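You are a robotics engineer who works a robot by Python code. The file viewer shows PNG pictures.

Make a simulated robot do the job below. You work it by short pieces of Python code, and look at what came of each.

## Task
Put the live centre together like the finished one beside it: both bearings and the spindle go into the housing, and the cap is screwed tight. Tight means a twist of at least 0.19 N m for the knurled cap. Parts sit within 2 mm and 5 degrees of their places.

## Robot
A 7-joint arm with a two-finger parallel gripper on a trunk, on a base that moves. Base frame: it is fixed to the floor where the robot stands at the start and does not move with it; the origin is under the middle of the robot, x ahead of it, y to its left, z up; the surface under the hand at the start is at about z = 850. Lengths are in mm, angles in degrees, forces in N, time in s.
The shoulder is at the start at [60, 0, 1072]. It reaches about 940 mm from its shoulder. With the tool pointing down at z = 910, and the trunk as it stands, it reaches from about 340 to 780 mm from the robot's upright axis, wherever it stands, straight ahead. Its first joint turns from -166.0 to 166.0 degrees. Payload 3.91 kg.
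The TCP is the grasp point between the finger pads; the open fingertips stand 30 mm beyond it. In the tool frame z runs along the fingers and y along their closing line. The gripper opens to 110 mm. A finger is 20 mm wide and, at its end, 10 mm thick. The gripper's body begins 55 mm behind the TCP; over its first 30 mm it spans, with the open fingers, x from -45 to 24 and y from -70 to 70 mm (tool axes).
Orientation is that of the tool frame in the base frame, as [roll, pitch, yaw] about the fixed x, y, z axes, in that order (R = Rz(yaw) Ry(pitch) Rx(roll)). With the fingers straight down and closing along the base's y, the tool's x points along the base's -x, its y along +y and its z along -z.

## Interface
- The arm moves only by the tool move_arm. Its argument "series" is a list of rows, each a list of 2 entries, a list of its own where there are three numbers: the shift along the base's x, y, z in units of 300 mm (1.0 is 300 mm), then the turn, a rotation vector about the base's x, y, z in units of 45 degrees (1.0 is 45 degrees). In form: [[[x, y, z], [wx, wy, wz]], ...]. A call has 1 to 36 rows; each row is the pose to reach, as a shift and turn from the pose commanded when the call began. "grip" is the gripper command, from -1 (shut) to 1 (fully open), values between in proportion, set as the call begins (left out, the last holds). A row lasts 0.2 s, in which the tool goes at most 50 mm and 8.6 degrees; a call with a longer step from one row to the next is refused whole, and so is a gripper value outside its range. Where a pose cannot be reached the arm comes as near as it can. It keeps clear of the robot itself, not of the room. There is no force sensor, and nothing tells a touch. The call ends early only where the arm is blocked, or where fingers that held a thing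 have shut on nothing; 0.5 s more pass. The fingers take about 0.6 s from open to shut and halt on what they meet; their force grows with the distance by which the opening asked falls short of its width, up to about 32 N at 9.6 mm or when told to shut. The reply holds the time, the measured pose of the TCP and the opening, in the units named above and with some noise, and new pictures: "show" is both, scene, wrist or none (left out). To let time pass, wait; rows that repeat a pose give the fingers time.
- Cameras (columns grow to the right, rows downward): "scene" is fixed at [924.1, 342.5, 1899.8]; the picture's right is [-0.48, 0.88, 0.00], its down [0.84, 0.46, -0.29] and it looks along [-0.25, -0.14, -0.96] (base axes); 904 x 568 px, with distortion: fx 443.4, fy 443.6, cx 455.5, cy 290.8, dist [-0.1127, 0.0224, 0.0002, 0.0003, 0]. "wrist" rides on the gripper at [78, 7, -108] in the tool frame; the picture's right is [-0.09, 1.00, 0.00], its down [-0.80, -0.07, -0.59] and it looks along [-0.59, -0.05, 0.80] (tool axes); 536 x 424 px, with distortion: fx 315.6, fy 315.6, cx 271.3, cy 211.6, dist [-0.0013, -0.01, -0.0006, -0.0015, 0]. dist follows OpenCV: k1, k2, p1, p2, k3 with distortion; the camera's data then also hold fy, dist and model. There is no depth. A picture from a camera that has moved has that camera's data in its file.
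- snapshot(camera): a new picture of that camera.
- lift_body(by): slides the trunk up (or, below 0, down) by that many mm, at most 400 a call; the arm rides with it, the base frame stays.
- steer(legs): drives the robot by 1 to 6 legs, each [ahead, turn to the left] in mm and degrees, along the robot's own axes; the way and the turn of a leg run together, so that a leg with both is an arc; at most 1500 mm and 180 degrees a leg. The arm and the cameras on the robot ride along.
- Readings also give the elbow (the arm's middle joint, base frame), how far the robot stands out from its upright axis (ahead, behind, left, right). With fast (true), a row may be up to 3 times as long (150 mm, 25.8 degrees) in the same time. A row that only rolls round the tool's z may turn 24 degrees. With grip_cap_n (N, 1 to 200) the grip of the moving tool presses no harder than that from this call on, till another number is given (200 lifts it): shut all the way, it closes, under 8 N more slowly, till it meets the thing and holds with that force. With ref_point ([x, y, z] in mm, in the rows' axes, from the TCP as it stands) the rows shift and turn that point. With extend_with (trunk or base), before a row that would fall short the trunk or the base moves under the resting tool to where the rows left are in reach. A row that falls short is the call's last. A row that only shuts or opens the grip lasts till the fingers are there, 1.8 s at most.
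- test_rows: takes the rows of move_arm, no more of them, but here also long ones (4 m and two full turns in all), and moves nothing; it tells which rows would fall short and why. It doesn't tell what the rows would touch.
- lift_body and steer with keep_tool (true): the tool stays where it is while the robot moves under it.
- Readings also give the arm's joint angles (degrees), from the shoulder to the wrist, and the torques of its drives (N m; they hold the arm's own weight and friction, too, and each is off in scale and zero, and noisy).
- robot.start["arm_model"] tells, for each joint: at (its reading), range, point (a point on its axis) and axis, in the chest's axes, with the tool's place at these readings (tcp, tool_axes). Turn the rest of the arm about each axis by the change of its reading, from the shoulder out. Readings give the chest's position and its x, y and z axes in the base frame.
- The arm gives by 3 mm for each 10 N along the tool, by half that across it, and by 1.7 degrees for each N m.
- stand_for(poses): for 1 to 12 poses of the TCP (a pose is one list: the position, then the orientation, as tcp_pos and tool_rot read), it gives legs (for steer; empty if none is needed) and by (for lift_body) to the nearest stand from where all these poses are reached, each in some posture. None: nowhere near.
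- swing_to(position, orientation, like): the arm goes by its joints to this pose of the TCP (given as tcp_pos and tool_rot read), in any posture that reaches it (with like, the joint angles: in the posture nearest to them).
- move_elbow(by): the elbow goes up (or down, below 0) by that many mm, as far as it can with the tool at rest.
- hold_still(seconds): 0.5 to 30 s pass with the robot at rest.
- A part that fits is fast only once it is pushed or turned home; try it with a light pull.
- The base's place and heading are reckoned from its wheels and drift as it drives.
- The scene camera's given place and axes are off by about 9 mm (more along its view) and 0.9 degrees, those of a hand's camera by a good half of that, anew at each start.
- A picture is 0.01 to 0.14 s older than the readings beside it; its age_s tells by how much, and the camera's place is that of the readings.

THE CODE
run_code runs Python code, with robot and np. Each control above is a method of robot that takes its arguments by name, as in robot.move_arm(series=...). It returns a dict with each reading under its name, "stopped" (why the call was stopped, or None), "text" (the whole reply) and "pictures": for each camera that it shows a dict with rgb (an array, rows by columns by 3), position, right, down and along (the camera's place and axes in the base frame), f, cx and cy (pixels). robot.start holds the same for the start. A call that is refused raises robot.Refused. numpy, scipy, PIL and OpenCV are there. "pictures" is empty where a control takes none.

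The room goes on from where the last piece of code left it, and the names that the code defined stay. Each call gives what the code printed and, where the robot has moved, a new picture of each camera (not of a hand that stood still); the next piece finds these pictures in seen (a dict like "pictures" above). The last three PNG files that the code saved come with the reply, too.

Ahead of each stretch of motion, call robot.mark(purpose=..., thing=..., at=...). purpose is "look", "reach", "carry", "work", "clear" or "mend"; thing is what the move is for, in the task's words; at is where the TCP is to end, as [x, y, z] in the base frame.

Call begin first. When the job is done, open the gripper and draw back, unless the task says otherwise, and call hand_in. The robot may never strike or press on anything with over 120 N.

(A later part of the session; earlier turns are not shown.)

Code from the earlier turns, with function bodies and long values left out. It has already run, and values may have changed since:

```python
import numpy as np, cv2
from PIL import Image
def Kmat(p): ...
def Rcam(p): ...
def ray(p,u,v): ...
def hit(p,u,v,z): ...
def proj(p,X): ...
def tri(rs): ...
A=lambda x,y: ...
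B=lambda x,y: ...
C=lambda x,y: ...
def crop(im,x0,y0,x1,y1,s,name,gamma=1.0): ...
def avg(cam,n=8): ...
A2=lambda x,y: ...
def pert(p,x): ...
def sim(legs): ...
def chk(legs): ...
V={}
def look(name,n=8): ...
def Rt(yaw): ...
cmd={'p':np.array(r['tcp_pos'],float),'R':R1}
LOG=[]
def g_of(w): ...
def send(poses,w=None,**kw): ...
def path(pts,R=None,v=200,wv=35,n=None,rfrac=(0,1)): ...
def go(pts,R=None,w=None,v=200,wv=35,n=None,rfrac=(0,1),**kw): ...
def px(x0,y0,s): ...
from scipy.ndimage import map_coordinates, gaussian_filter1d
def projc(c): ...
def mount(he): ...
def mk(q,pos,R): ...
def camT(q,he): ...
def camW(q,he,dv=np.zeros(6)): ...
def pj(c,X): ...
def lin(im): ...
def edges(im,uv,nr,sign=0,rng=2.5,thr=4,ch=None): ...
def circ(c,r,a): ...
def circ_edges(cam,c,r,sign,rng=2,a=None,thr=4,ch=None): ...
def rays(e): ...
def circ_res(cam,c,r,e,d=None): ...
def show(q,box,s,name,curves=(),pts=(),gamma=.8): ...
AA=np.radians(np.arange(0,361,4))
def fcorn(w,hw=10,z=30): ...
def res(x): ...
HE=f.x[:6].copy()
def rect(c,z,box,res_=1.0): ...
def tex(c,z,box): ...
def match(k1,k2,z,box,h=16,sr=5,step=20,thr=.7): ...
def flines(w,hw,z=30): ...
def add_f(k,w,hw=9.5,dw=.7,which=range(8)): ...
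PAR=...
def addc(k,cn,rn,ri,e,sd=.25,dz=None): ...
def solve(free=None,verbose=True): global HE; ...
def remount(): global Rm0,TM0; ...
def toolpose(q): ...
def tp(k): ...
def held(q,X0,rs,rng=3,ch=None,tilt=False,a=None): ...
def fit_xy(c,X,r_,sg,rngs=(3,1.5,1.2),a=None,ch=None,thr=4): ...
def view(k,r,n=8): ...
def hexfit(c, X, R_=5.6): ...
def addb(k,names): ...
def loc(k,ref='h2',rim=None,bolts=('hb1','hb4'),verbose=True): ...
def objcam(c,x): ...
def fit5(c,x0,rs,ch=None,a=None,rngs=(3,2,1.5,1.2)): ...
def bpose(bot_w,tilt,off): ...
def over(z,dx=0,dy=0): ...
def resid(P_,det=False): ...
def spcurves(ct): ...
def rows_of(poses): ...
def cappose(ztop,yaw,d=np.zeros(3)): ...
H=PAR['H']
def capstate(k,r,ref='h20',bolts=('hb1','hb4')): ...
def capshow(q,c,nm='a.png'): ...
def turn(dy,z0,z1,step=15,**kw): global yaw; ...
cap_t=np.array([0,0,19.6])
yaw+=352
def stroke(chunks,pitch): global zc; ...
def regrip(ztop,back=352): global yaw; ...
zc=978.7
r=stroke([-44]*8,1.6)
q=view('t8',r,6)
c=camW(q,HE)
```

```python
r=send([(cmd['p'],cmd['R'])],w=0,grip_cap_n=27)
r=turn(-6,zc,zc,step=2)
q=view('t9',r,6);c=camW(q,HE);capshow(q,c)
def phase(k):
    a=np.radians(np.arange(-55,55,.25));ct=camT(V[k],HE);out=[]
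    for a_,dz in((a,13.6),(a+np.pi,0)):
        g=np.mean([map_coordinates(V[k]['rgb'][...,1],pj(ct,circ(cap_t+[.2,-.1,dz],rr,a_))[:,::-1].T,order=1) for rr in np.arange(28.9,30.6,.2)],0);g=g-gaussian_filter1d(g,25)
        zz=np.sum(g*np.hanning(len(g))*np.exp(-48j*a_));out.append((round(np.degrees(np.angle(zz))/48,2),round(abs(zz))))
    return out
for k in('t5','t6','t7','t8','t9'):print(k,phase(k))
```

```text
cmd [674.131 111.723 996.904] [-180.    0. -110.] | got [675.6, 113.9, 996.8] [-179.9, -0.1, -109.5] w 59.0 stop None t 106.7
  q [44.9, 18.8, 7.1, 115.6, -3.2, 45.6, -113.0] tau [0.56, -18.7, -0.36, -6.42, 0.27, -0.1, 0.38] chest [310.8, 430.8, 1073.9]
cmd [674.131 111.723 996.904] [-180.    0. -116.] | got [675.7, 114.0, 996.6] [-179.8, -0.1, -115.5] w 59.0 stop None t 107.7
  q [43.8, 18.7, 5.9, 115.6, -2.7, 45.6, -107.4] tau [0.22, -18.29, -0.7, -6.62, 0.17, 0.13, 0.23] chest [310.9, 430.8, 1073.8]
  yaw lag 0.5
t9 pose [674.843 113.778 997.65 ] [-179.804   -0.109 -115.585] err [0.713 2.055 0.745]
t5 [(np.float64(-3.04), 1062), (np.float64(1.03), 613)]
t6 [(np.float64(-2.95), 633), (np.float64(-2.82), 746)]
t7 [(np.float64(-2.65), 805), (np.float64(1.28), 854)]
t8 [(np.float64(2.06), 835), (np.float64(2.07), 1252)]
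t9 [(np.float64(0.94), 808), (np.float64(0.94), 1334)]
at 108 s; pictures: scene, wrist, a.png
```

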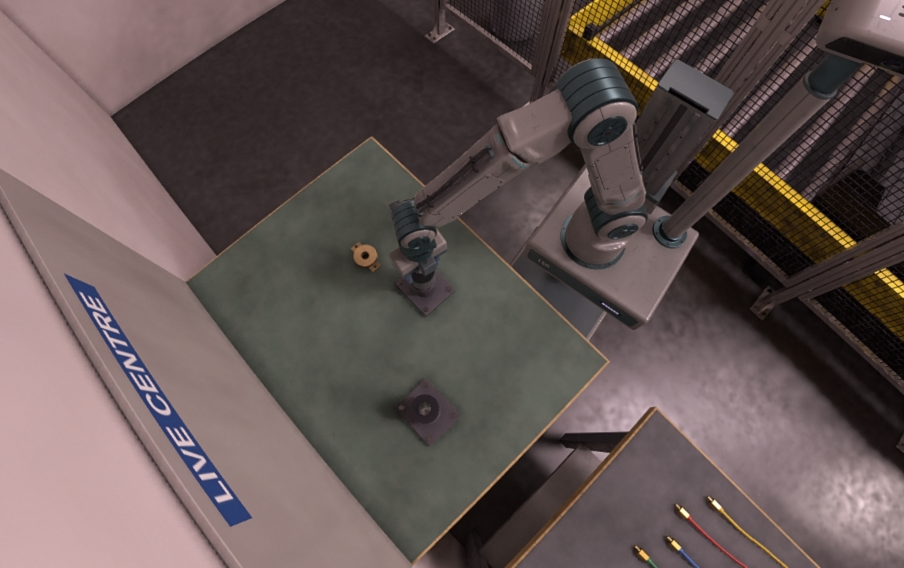

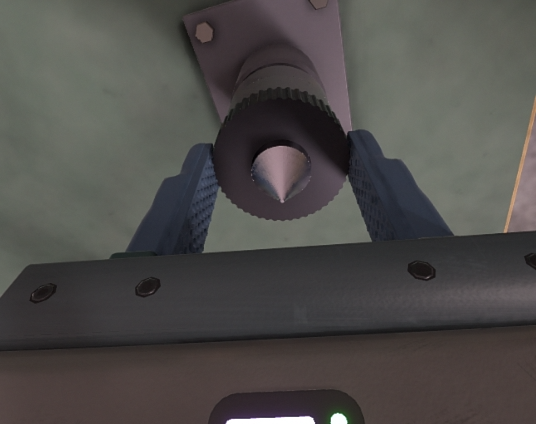

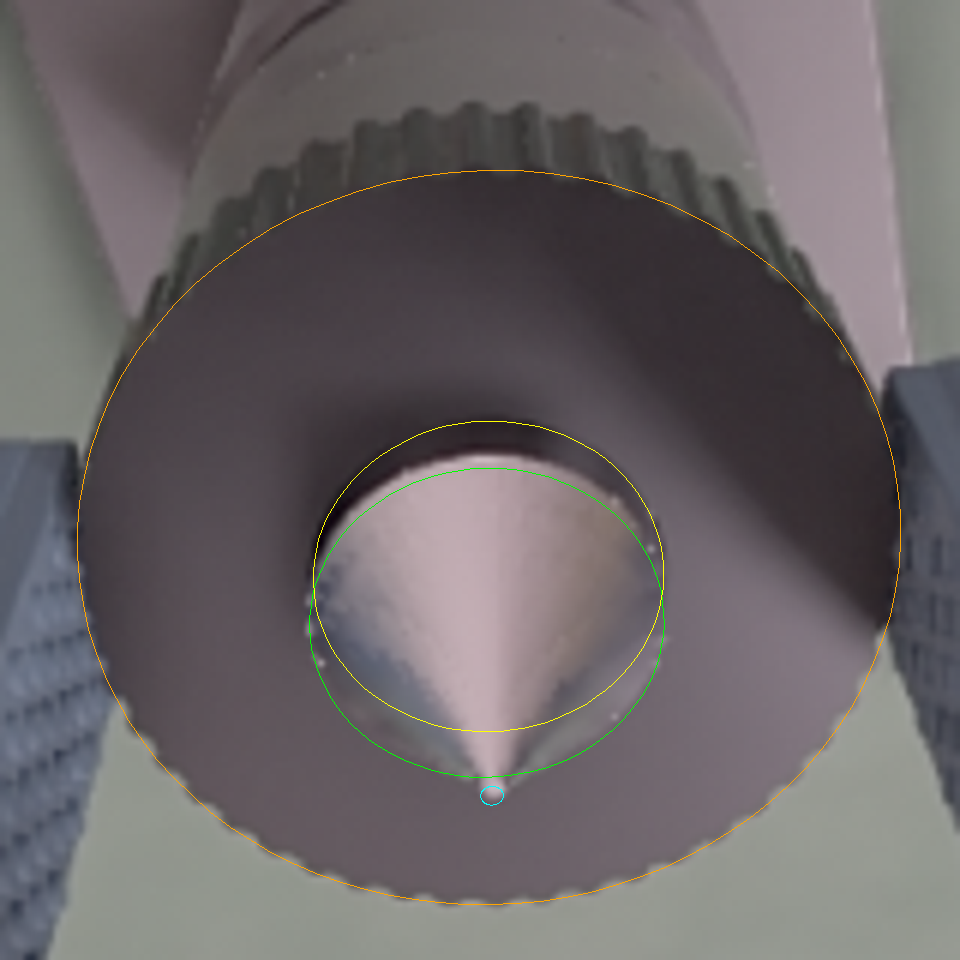

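```python
PAR['hb5']=np.r_[2*H[:2]-PAR['hb2'][:2],PAR['hb2'][2]]
for k in('t8','t9'): loc(k,'t7',bolts=('hb5',))
def prof(k,a_,dz=0):
    ct=camT(V[k],HE);g=np.mean([map_coordinates(V[k]['rgb'][...,1],pj(ct,circ(cap_t+[.2,-.1,dz],rr,a_))[:,::-1].T,order=1) for rr in np.arange(28.9,30.6,.2)],0);return g-gaussian_filter1d(g,25)
a=np.radians(np.arange(-60,60,.25))+np.pi
for k in('t8','t9'):
    g=prof(k,a);Ns=np.arange(40,60,.25);am=[abs(np.sum(g*np.hanning(len(g))*np.exp(-1j*N*a))) for N in Ns];print(k,'teeth',Ns[np.argmax(am)],tp(k)[1].as_euler('xyz',degrees=True))
ims=[]
for k in('h20','t3','t5','t7','t8','t9'):
    c=camW(V[k],HE,PAR[k]);th=np.radians(np.arange(-150,-30,.1));zz=np.arange(963,920,-.3)
    X=np.stack(np.broadcast_arrays(H[0]+29.8*np.cos(th)[None],H[1]+29.8*np.sin(th)[None],zz[:,None]),-1)
    uv=pj(c,X.reshape(-1,3)).reshape(len(zz),len(th),2).astype(np.float32)
    g=cv2.remap(V[k]['rgb'].mean(2).astype(np.float32),uv[...,0],uv[...,1],cv2.INTER_CUBIC);g=g-cv2.GaussianBlur(g,(0,0),20)
    ims.append((128+g*18).clip(0,255).astype(np.uint8));ims.append(np.zeros((4,len(th)),np.uint8))
Image.fromarray(np.vstack(ims)).save('a.png')
ims=[]
for k in('t7','t8','t9'):
    im,ok=rect(camW(V[k],HE,PAR[k]),978.7,(H[0]-33,H[1]-33,H[0]+33,H[1]+33),.14);g=im.mean(2);g=cv2.GaussianBlur(g,(0,0),2)-cv2.GaussianBlur(g,(0,0),12);ims.append((128+g*50).clip(0,255).astype(np.uint8))
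Image.fromarray(np.hstack(ims)).save('b.png')
print([ (round(r_['t']),r_['joint torques'][6]) for _,r_ in LOG])
```

```text
t8 n 0 rms 0.14 dv [-0.42 -0.14 -0.08 -0.    0.   -0.  ] TCP [675.31 114.05 997.37] vs cmd [1.18 2.33 0.47] H in tool [ 0.77  0.17 25.55]
t9 n 0 rms 0.07 dv [ 0.03  0.24  0.01  0.   -0.    0.  ] TCP [674.87 114.01 997.66] vs cmd [0.74 2.29 0.75] H in tool [ 0.55 -0.26 25.83]
t8 teeth 48.0 [-179.885   -0.1   -109.507]
t9 teeth 48.0 [-179.804   -0.107 -115.585]
[(10, 0.07), (12, 0.06), (14, 0.05), (14, -0.04), (16, 0.01), (19, 0.06), (21, 0.0), (22, -0.01), (24, 0.01), (25, -0.03), (26, 0.02), (27, 0.06), (27, 0.06), (29, 0.03), (31, 0.06), (33, 0.0), (34, -0.01), (36, -0.01), (38, 0.04), (39, -0.04), (40, -0.03), (40, -0.03), (42, -0.04), (45, -0.04), (46, 0.06), (48, -0.05), (51, 0.06), (52, 0.03), (53, 0.0), (55, -0.03), (56, 0.01), (61, 0.0), (62, 0.06), (63, 0.07), (66, 0.06), (68, 0.03), (69, -0.01), (70, 0.06), (72, 0.11), (75, 0.09), (76, 0.06), (80, 0.06), (81, -0.04), (84, 0.05), (85, 0.09), (87, 0.09), (88, -0.01), (92, 0.08), (93, 0.0), (96, 0.1), (97, 0.09), (98, 0.1), (100, 0.15), (104, 0.06), (105, -0.06), (106, 0.31), (107, 0.38), (108, 0.23)]
at 108 s; pictures: a.png, b.png
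```

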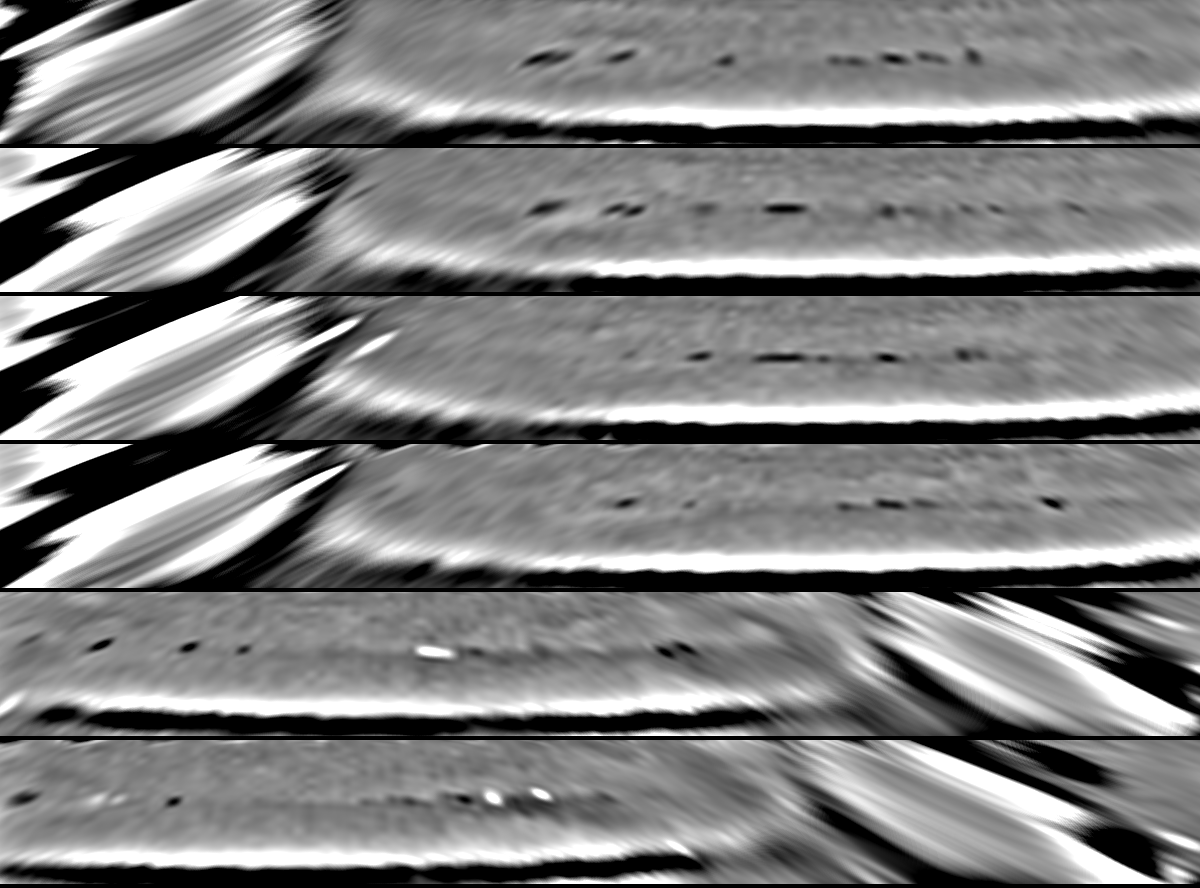

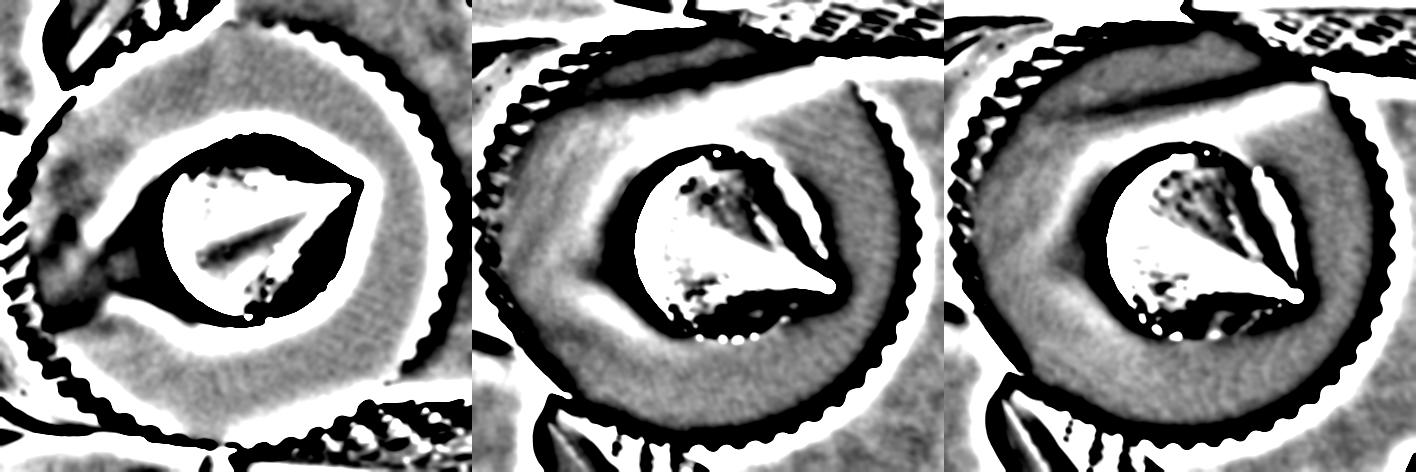

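```python
r=turn(-11,zc,zc,step=3)
q=view('t10',r,6);c=camW(q,HE);capshow(q,c)
for k in('t8','t9','t10'):print(k,phase(k),toolpose(V[k])[1].as_euler('xyz',degrees=True))
```

```text
cmd [674.131 111.723 996.904] [-180.    0. -127.] | got [674.7, 113.9, 998.5] [180.0, -0.2, -126.2] w 59.8 stop None t 108.8
  q [42.0, 18.8, 3.7, 115.5, -1.9, 45.7, -97.5] tau [0.53, -19.44, -0.69, -6.38, 0.48, -0.15, 0.49] chest [310.9, 430.8, 1073.9]
  yaw lag 0.8
t10 pose [674.784 114.176 998.382] [ 179.986   -0.194 -126.19 ] err [0.654 2.453 1.478]
t8 [(np.float64(2.06), 835), (np.float64(2.07), 1252)] [-179.881   -0.098 -109.506]
t9 [(np.float64(0.94), 808), (np.float64(0.94), 1334)] [-179.803   -0.109 -115.586]
t10 [(np.float64(-3.58), 740), (np.float64(-3.35), 1131)] [ 179.986   -0.194 -126.19 ]
at 109 s; pictures: scene, wrist, a.png
```

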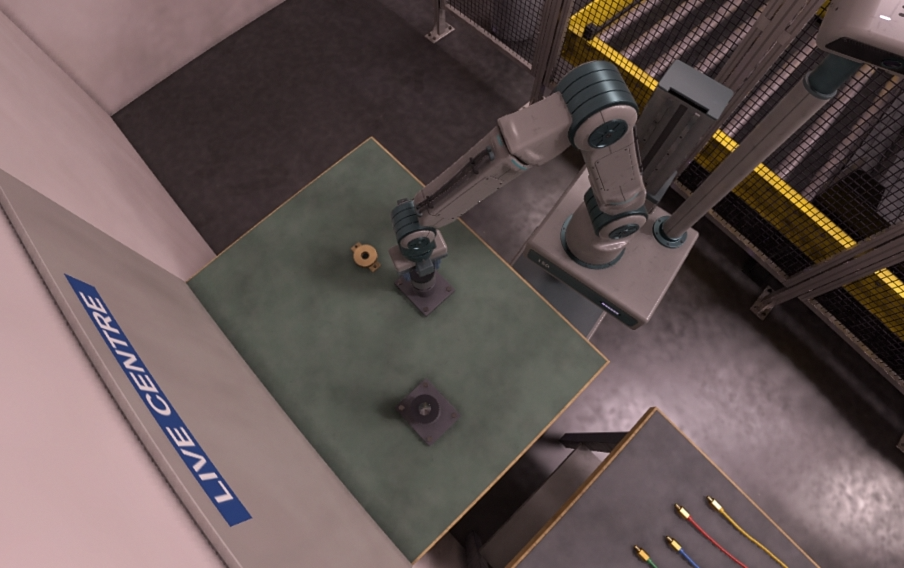

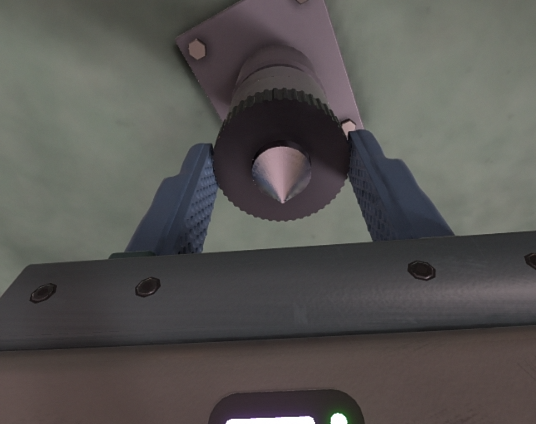

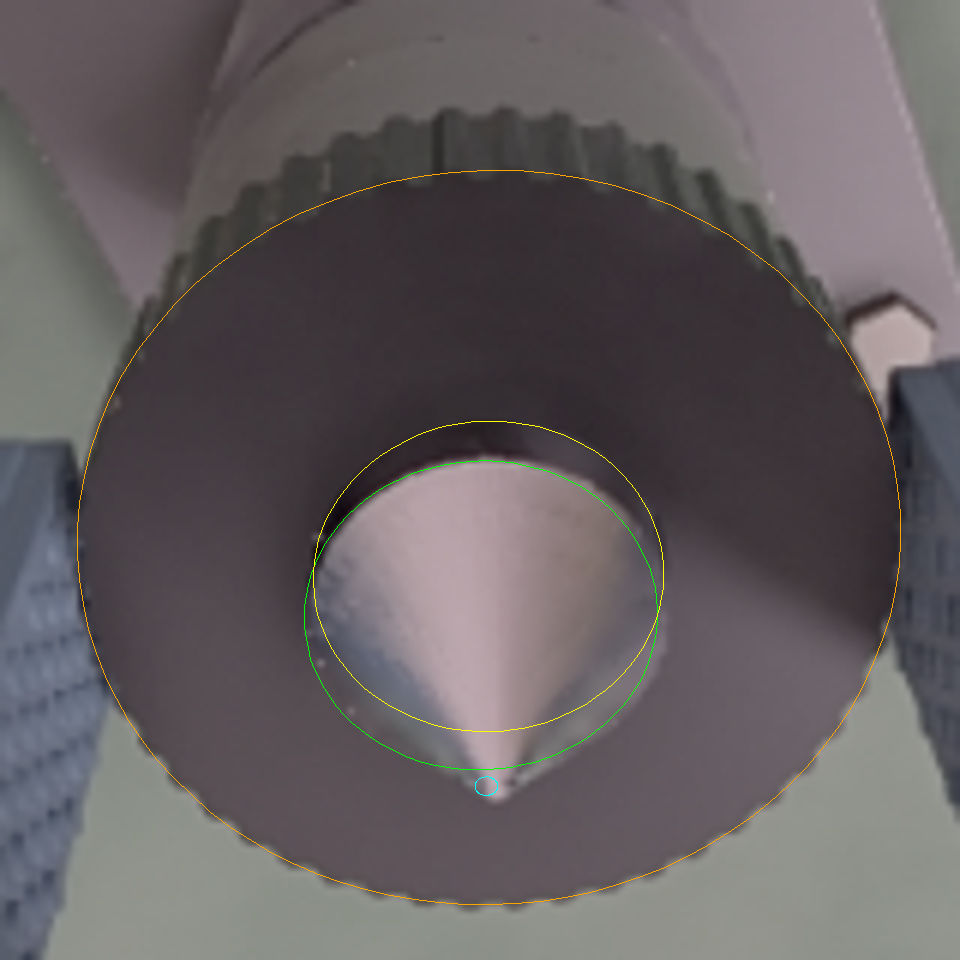

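```python
robot.mark(purpose="clear",thing="assembled live centre",at=[630,60,1110])
p0=cmd['p'].copy();R_=cmd['R']
r=send([(p0,R_)]*2+path([p0+[0,0,50],[630,60,1110]],v=130),w=110,grip_cap_n=200)
q=view('f1',r);c=camW(q,HE)
d=H-c['position'];a0=np.degrees(np.arctan2(d[1],d[0]))
u=pj(c,H)[0].astype(int)
show(q,(u[0]-70,max(u[1]-90,0),u[0]+70,u[1]+55),7,'a.png',[pj(c,circ([H[0],H[1],978.8],29.87,AA)),pj(c,circ([H[0],H[1],965],29.87,AA)),pj(c,circ([H[0],H[1],985.3],12.38,AA)),pj(c,circ([H[0],H[1],1005.3],.7,AA))],gamma=.65)
s,_=avg('scene',4);crop(s['rgb'],335,225,495,455,5,'b.png',.7)
```

```text
cmd [ 630.   60. 1110.] [-180.    0. -127.] | got [629.8, 61.3, 1109.2] [179.9, -0.1, -127.0] w 109.8 stop None t 111.6
  q [48.2, 11.9, 0.5, 104.5, -0.3, 63.5, -107.2] tau [0.13, -17.73, -0.52, -7.43, -0.22, -0.04, 0.06] chest [310.9, 430.8, 1073.8]
f1 pose [ 630.152   60.951 1109.282] [ 179.921   -0.112 -127.034] err [ 0.152  0.951 -0.718]
at 112 s; pictures: scene, wrist, a.png, b.png
```

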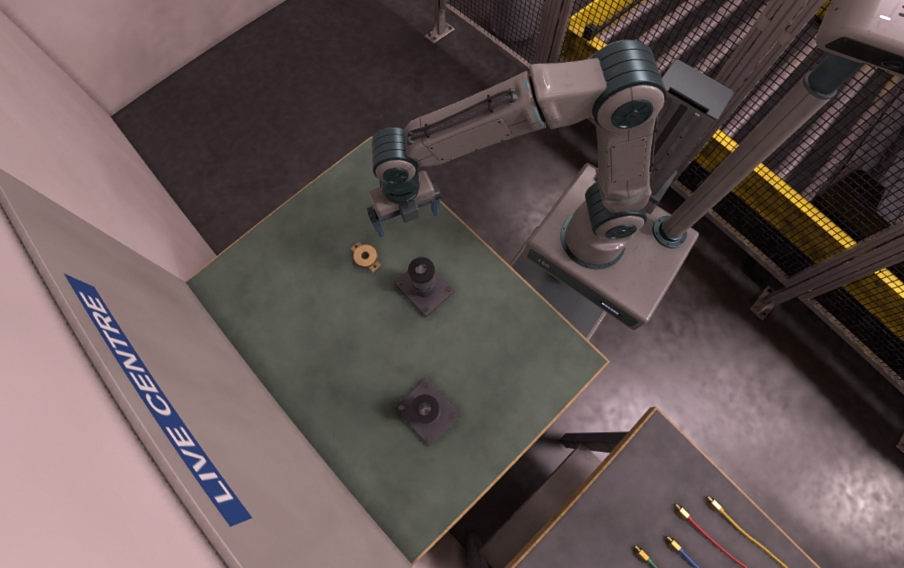

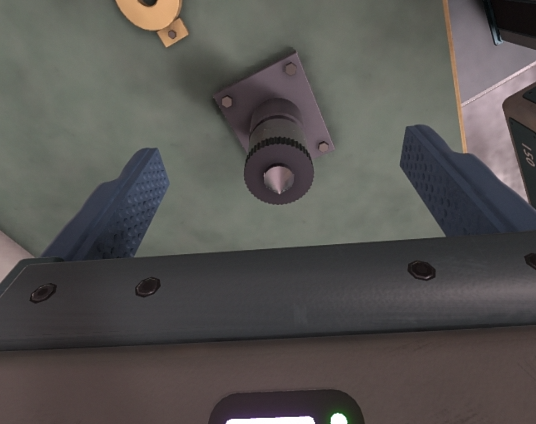

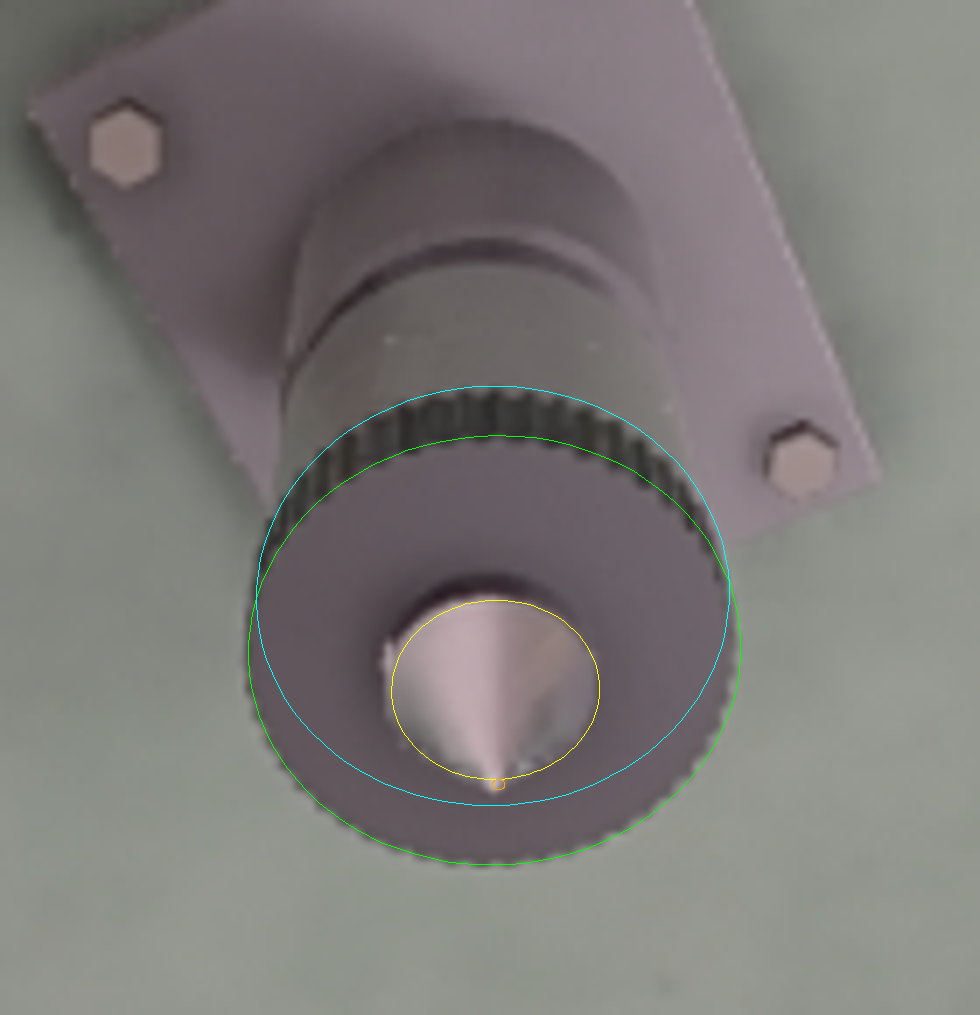

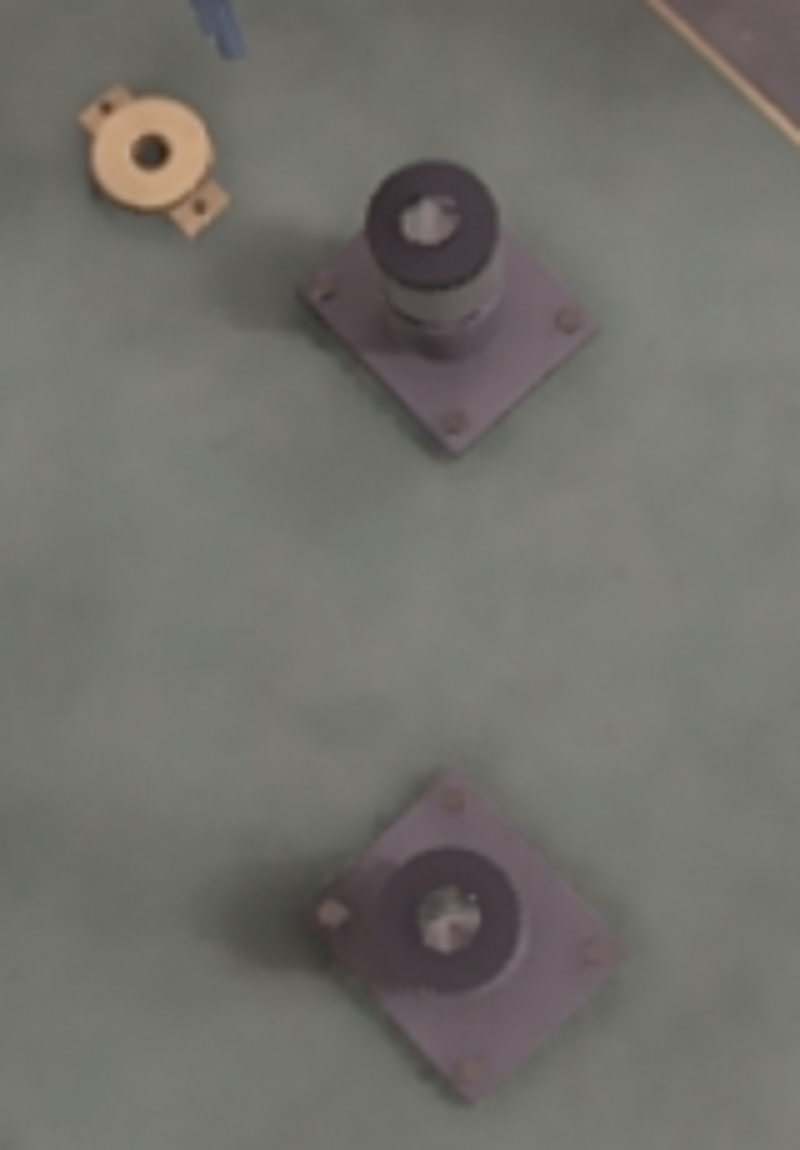

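Request:
hand_in()

```text
Handed in.
```

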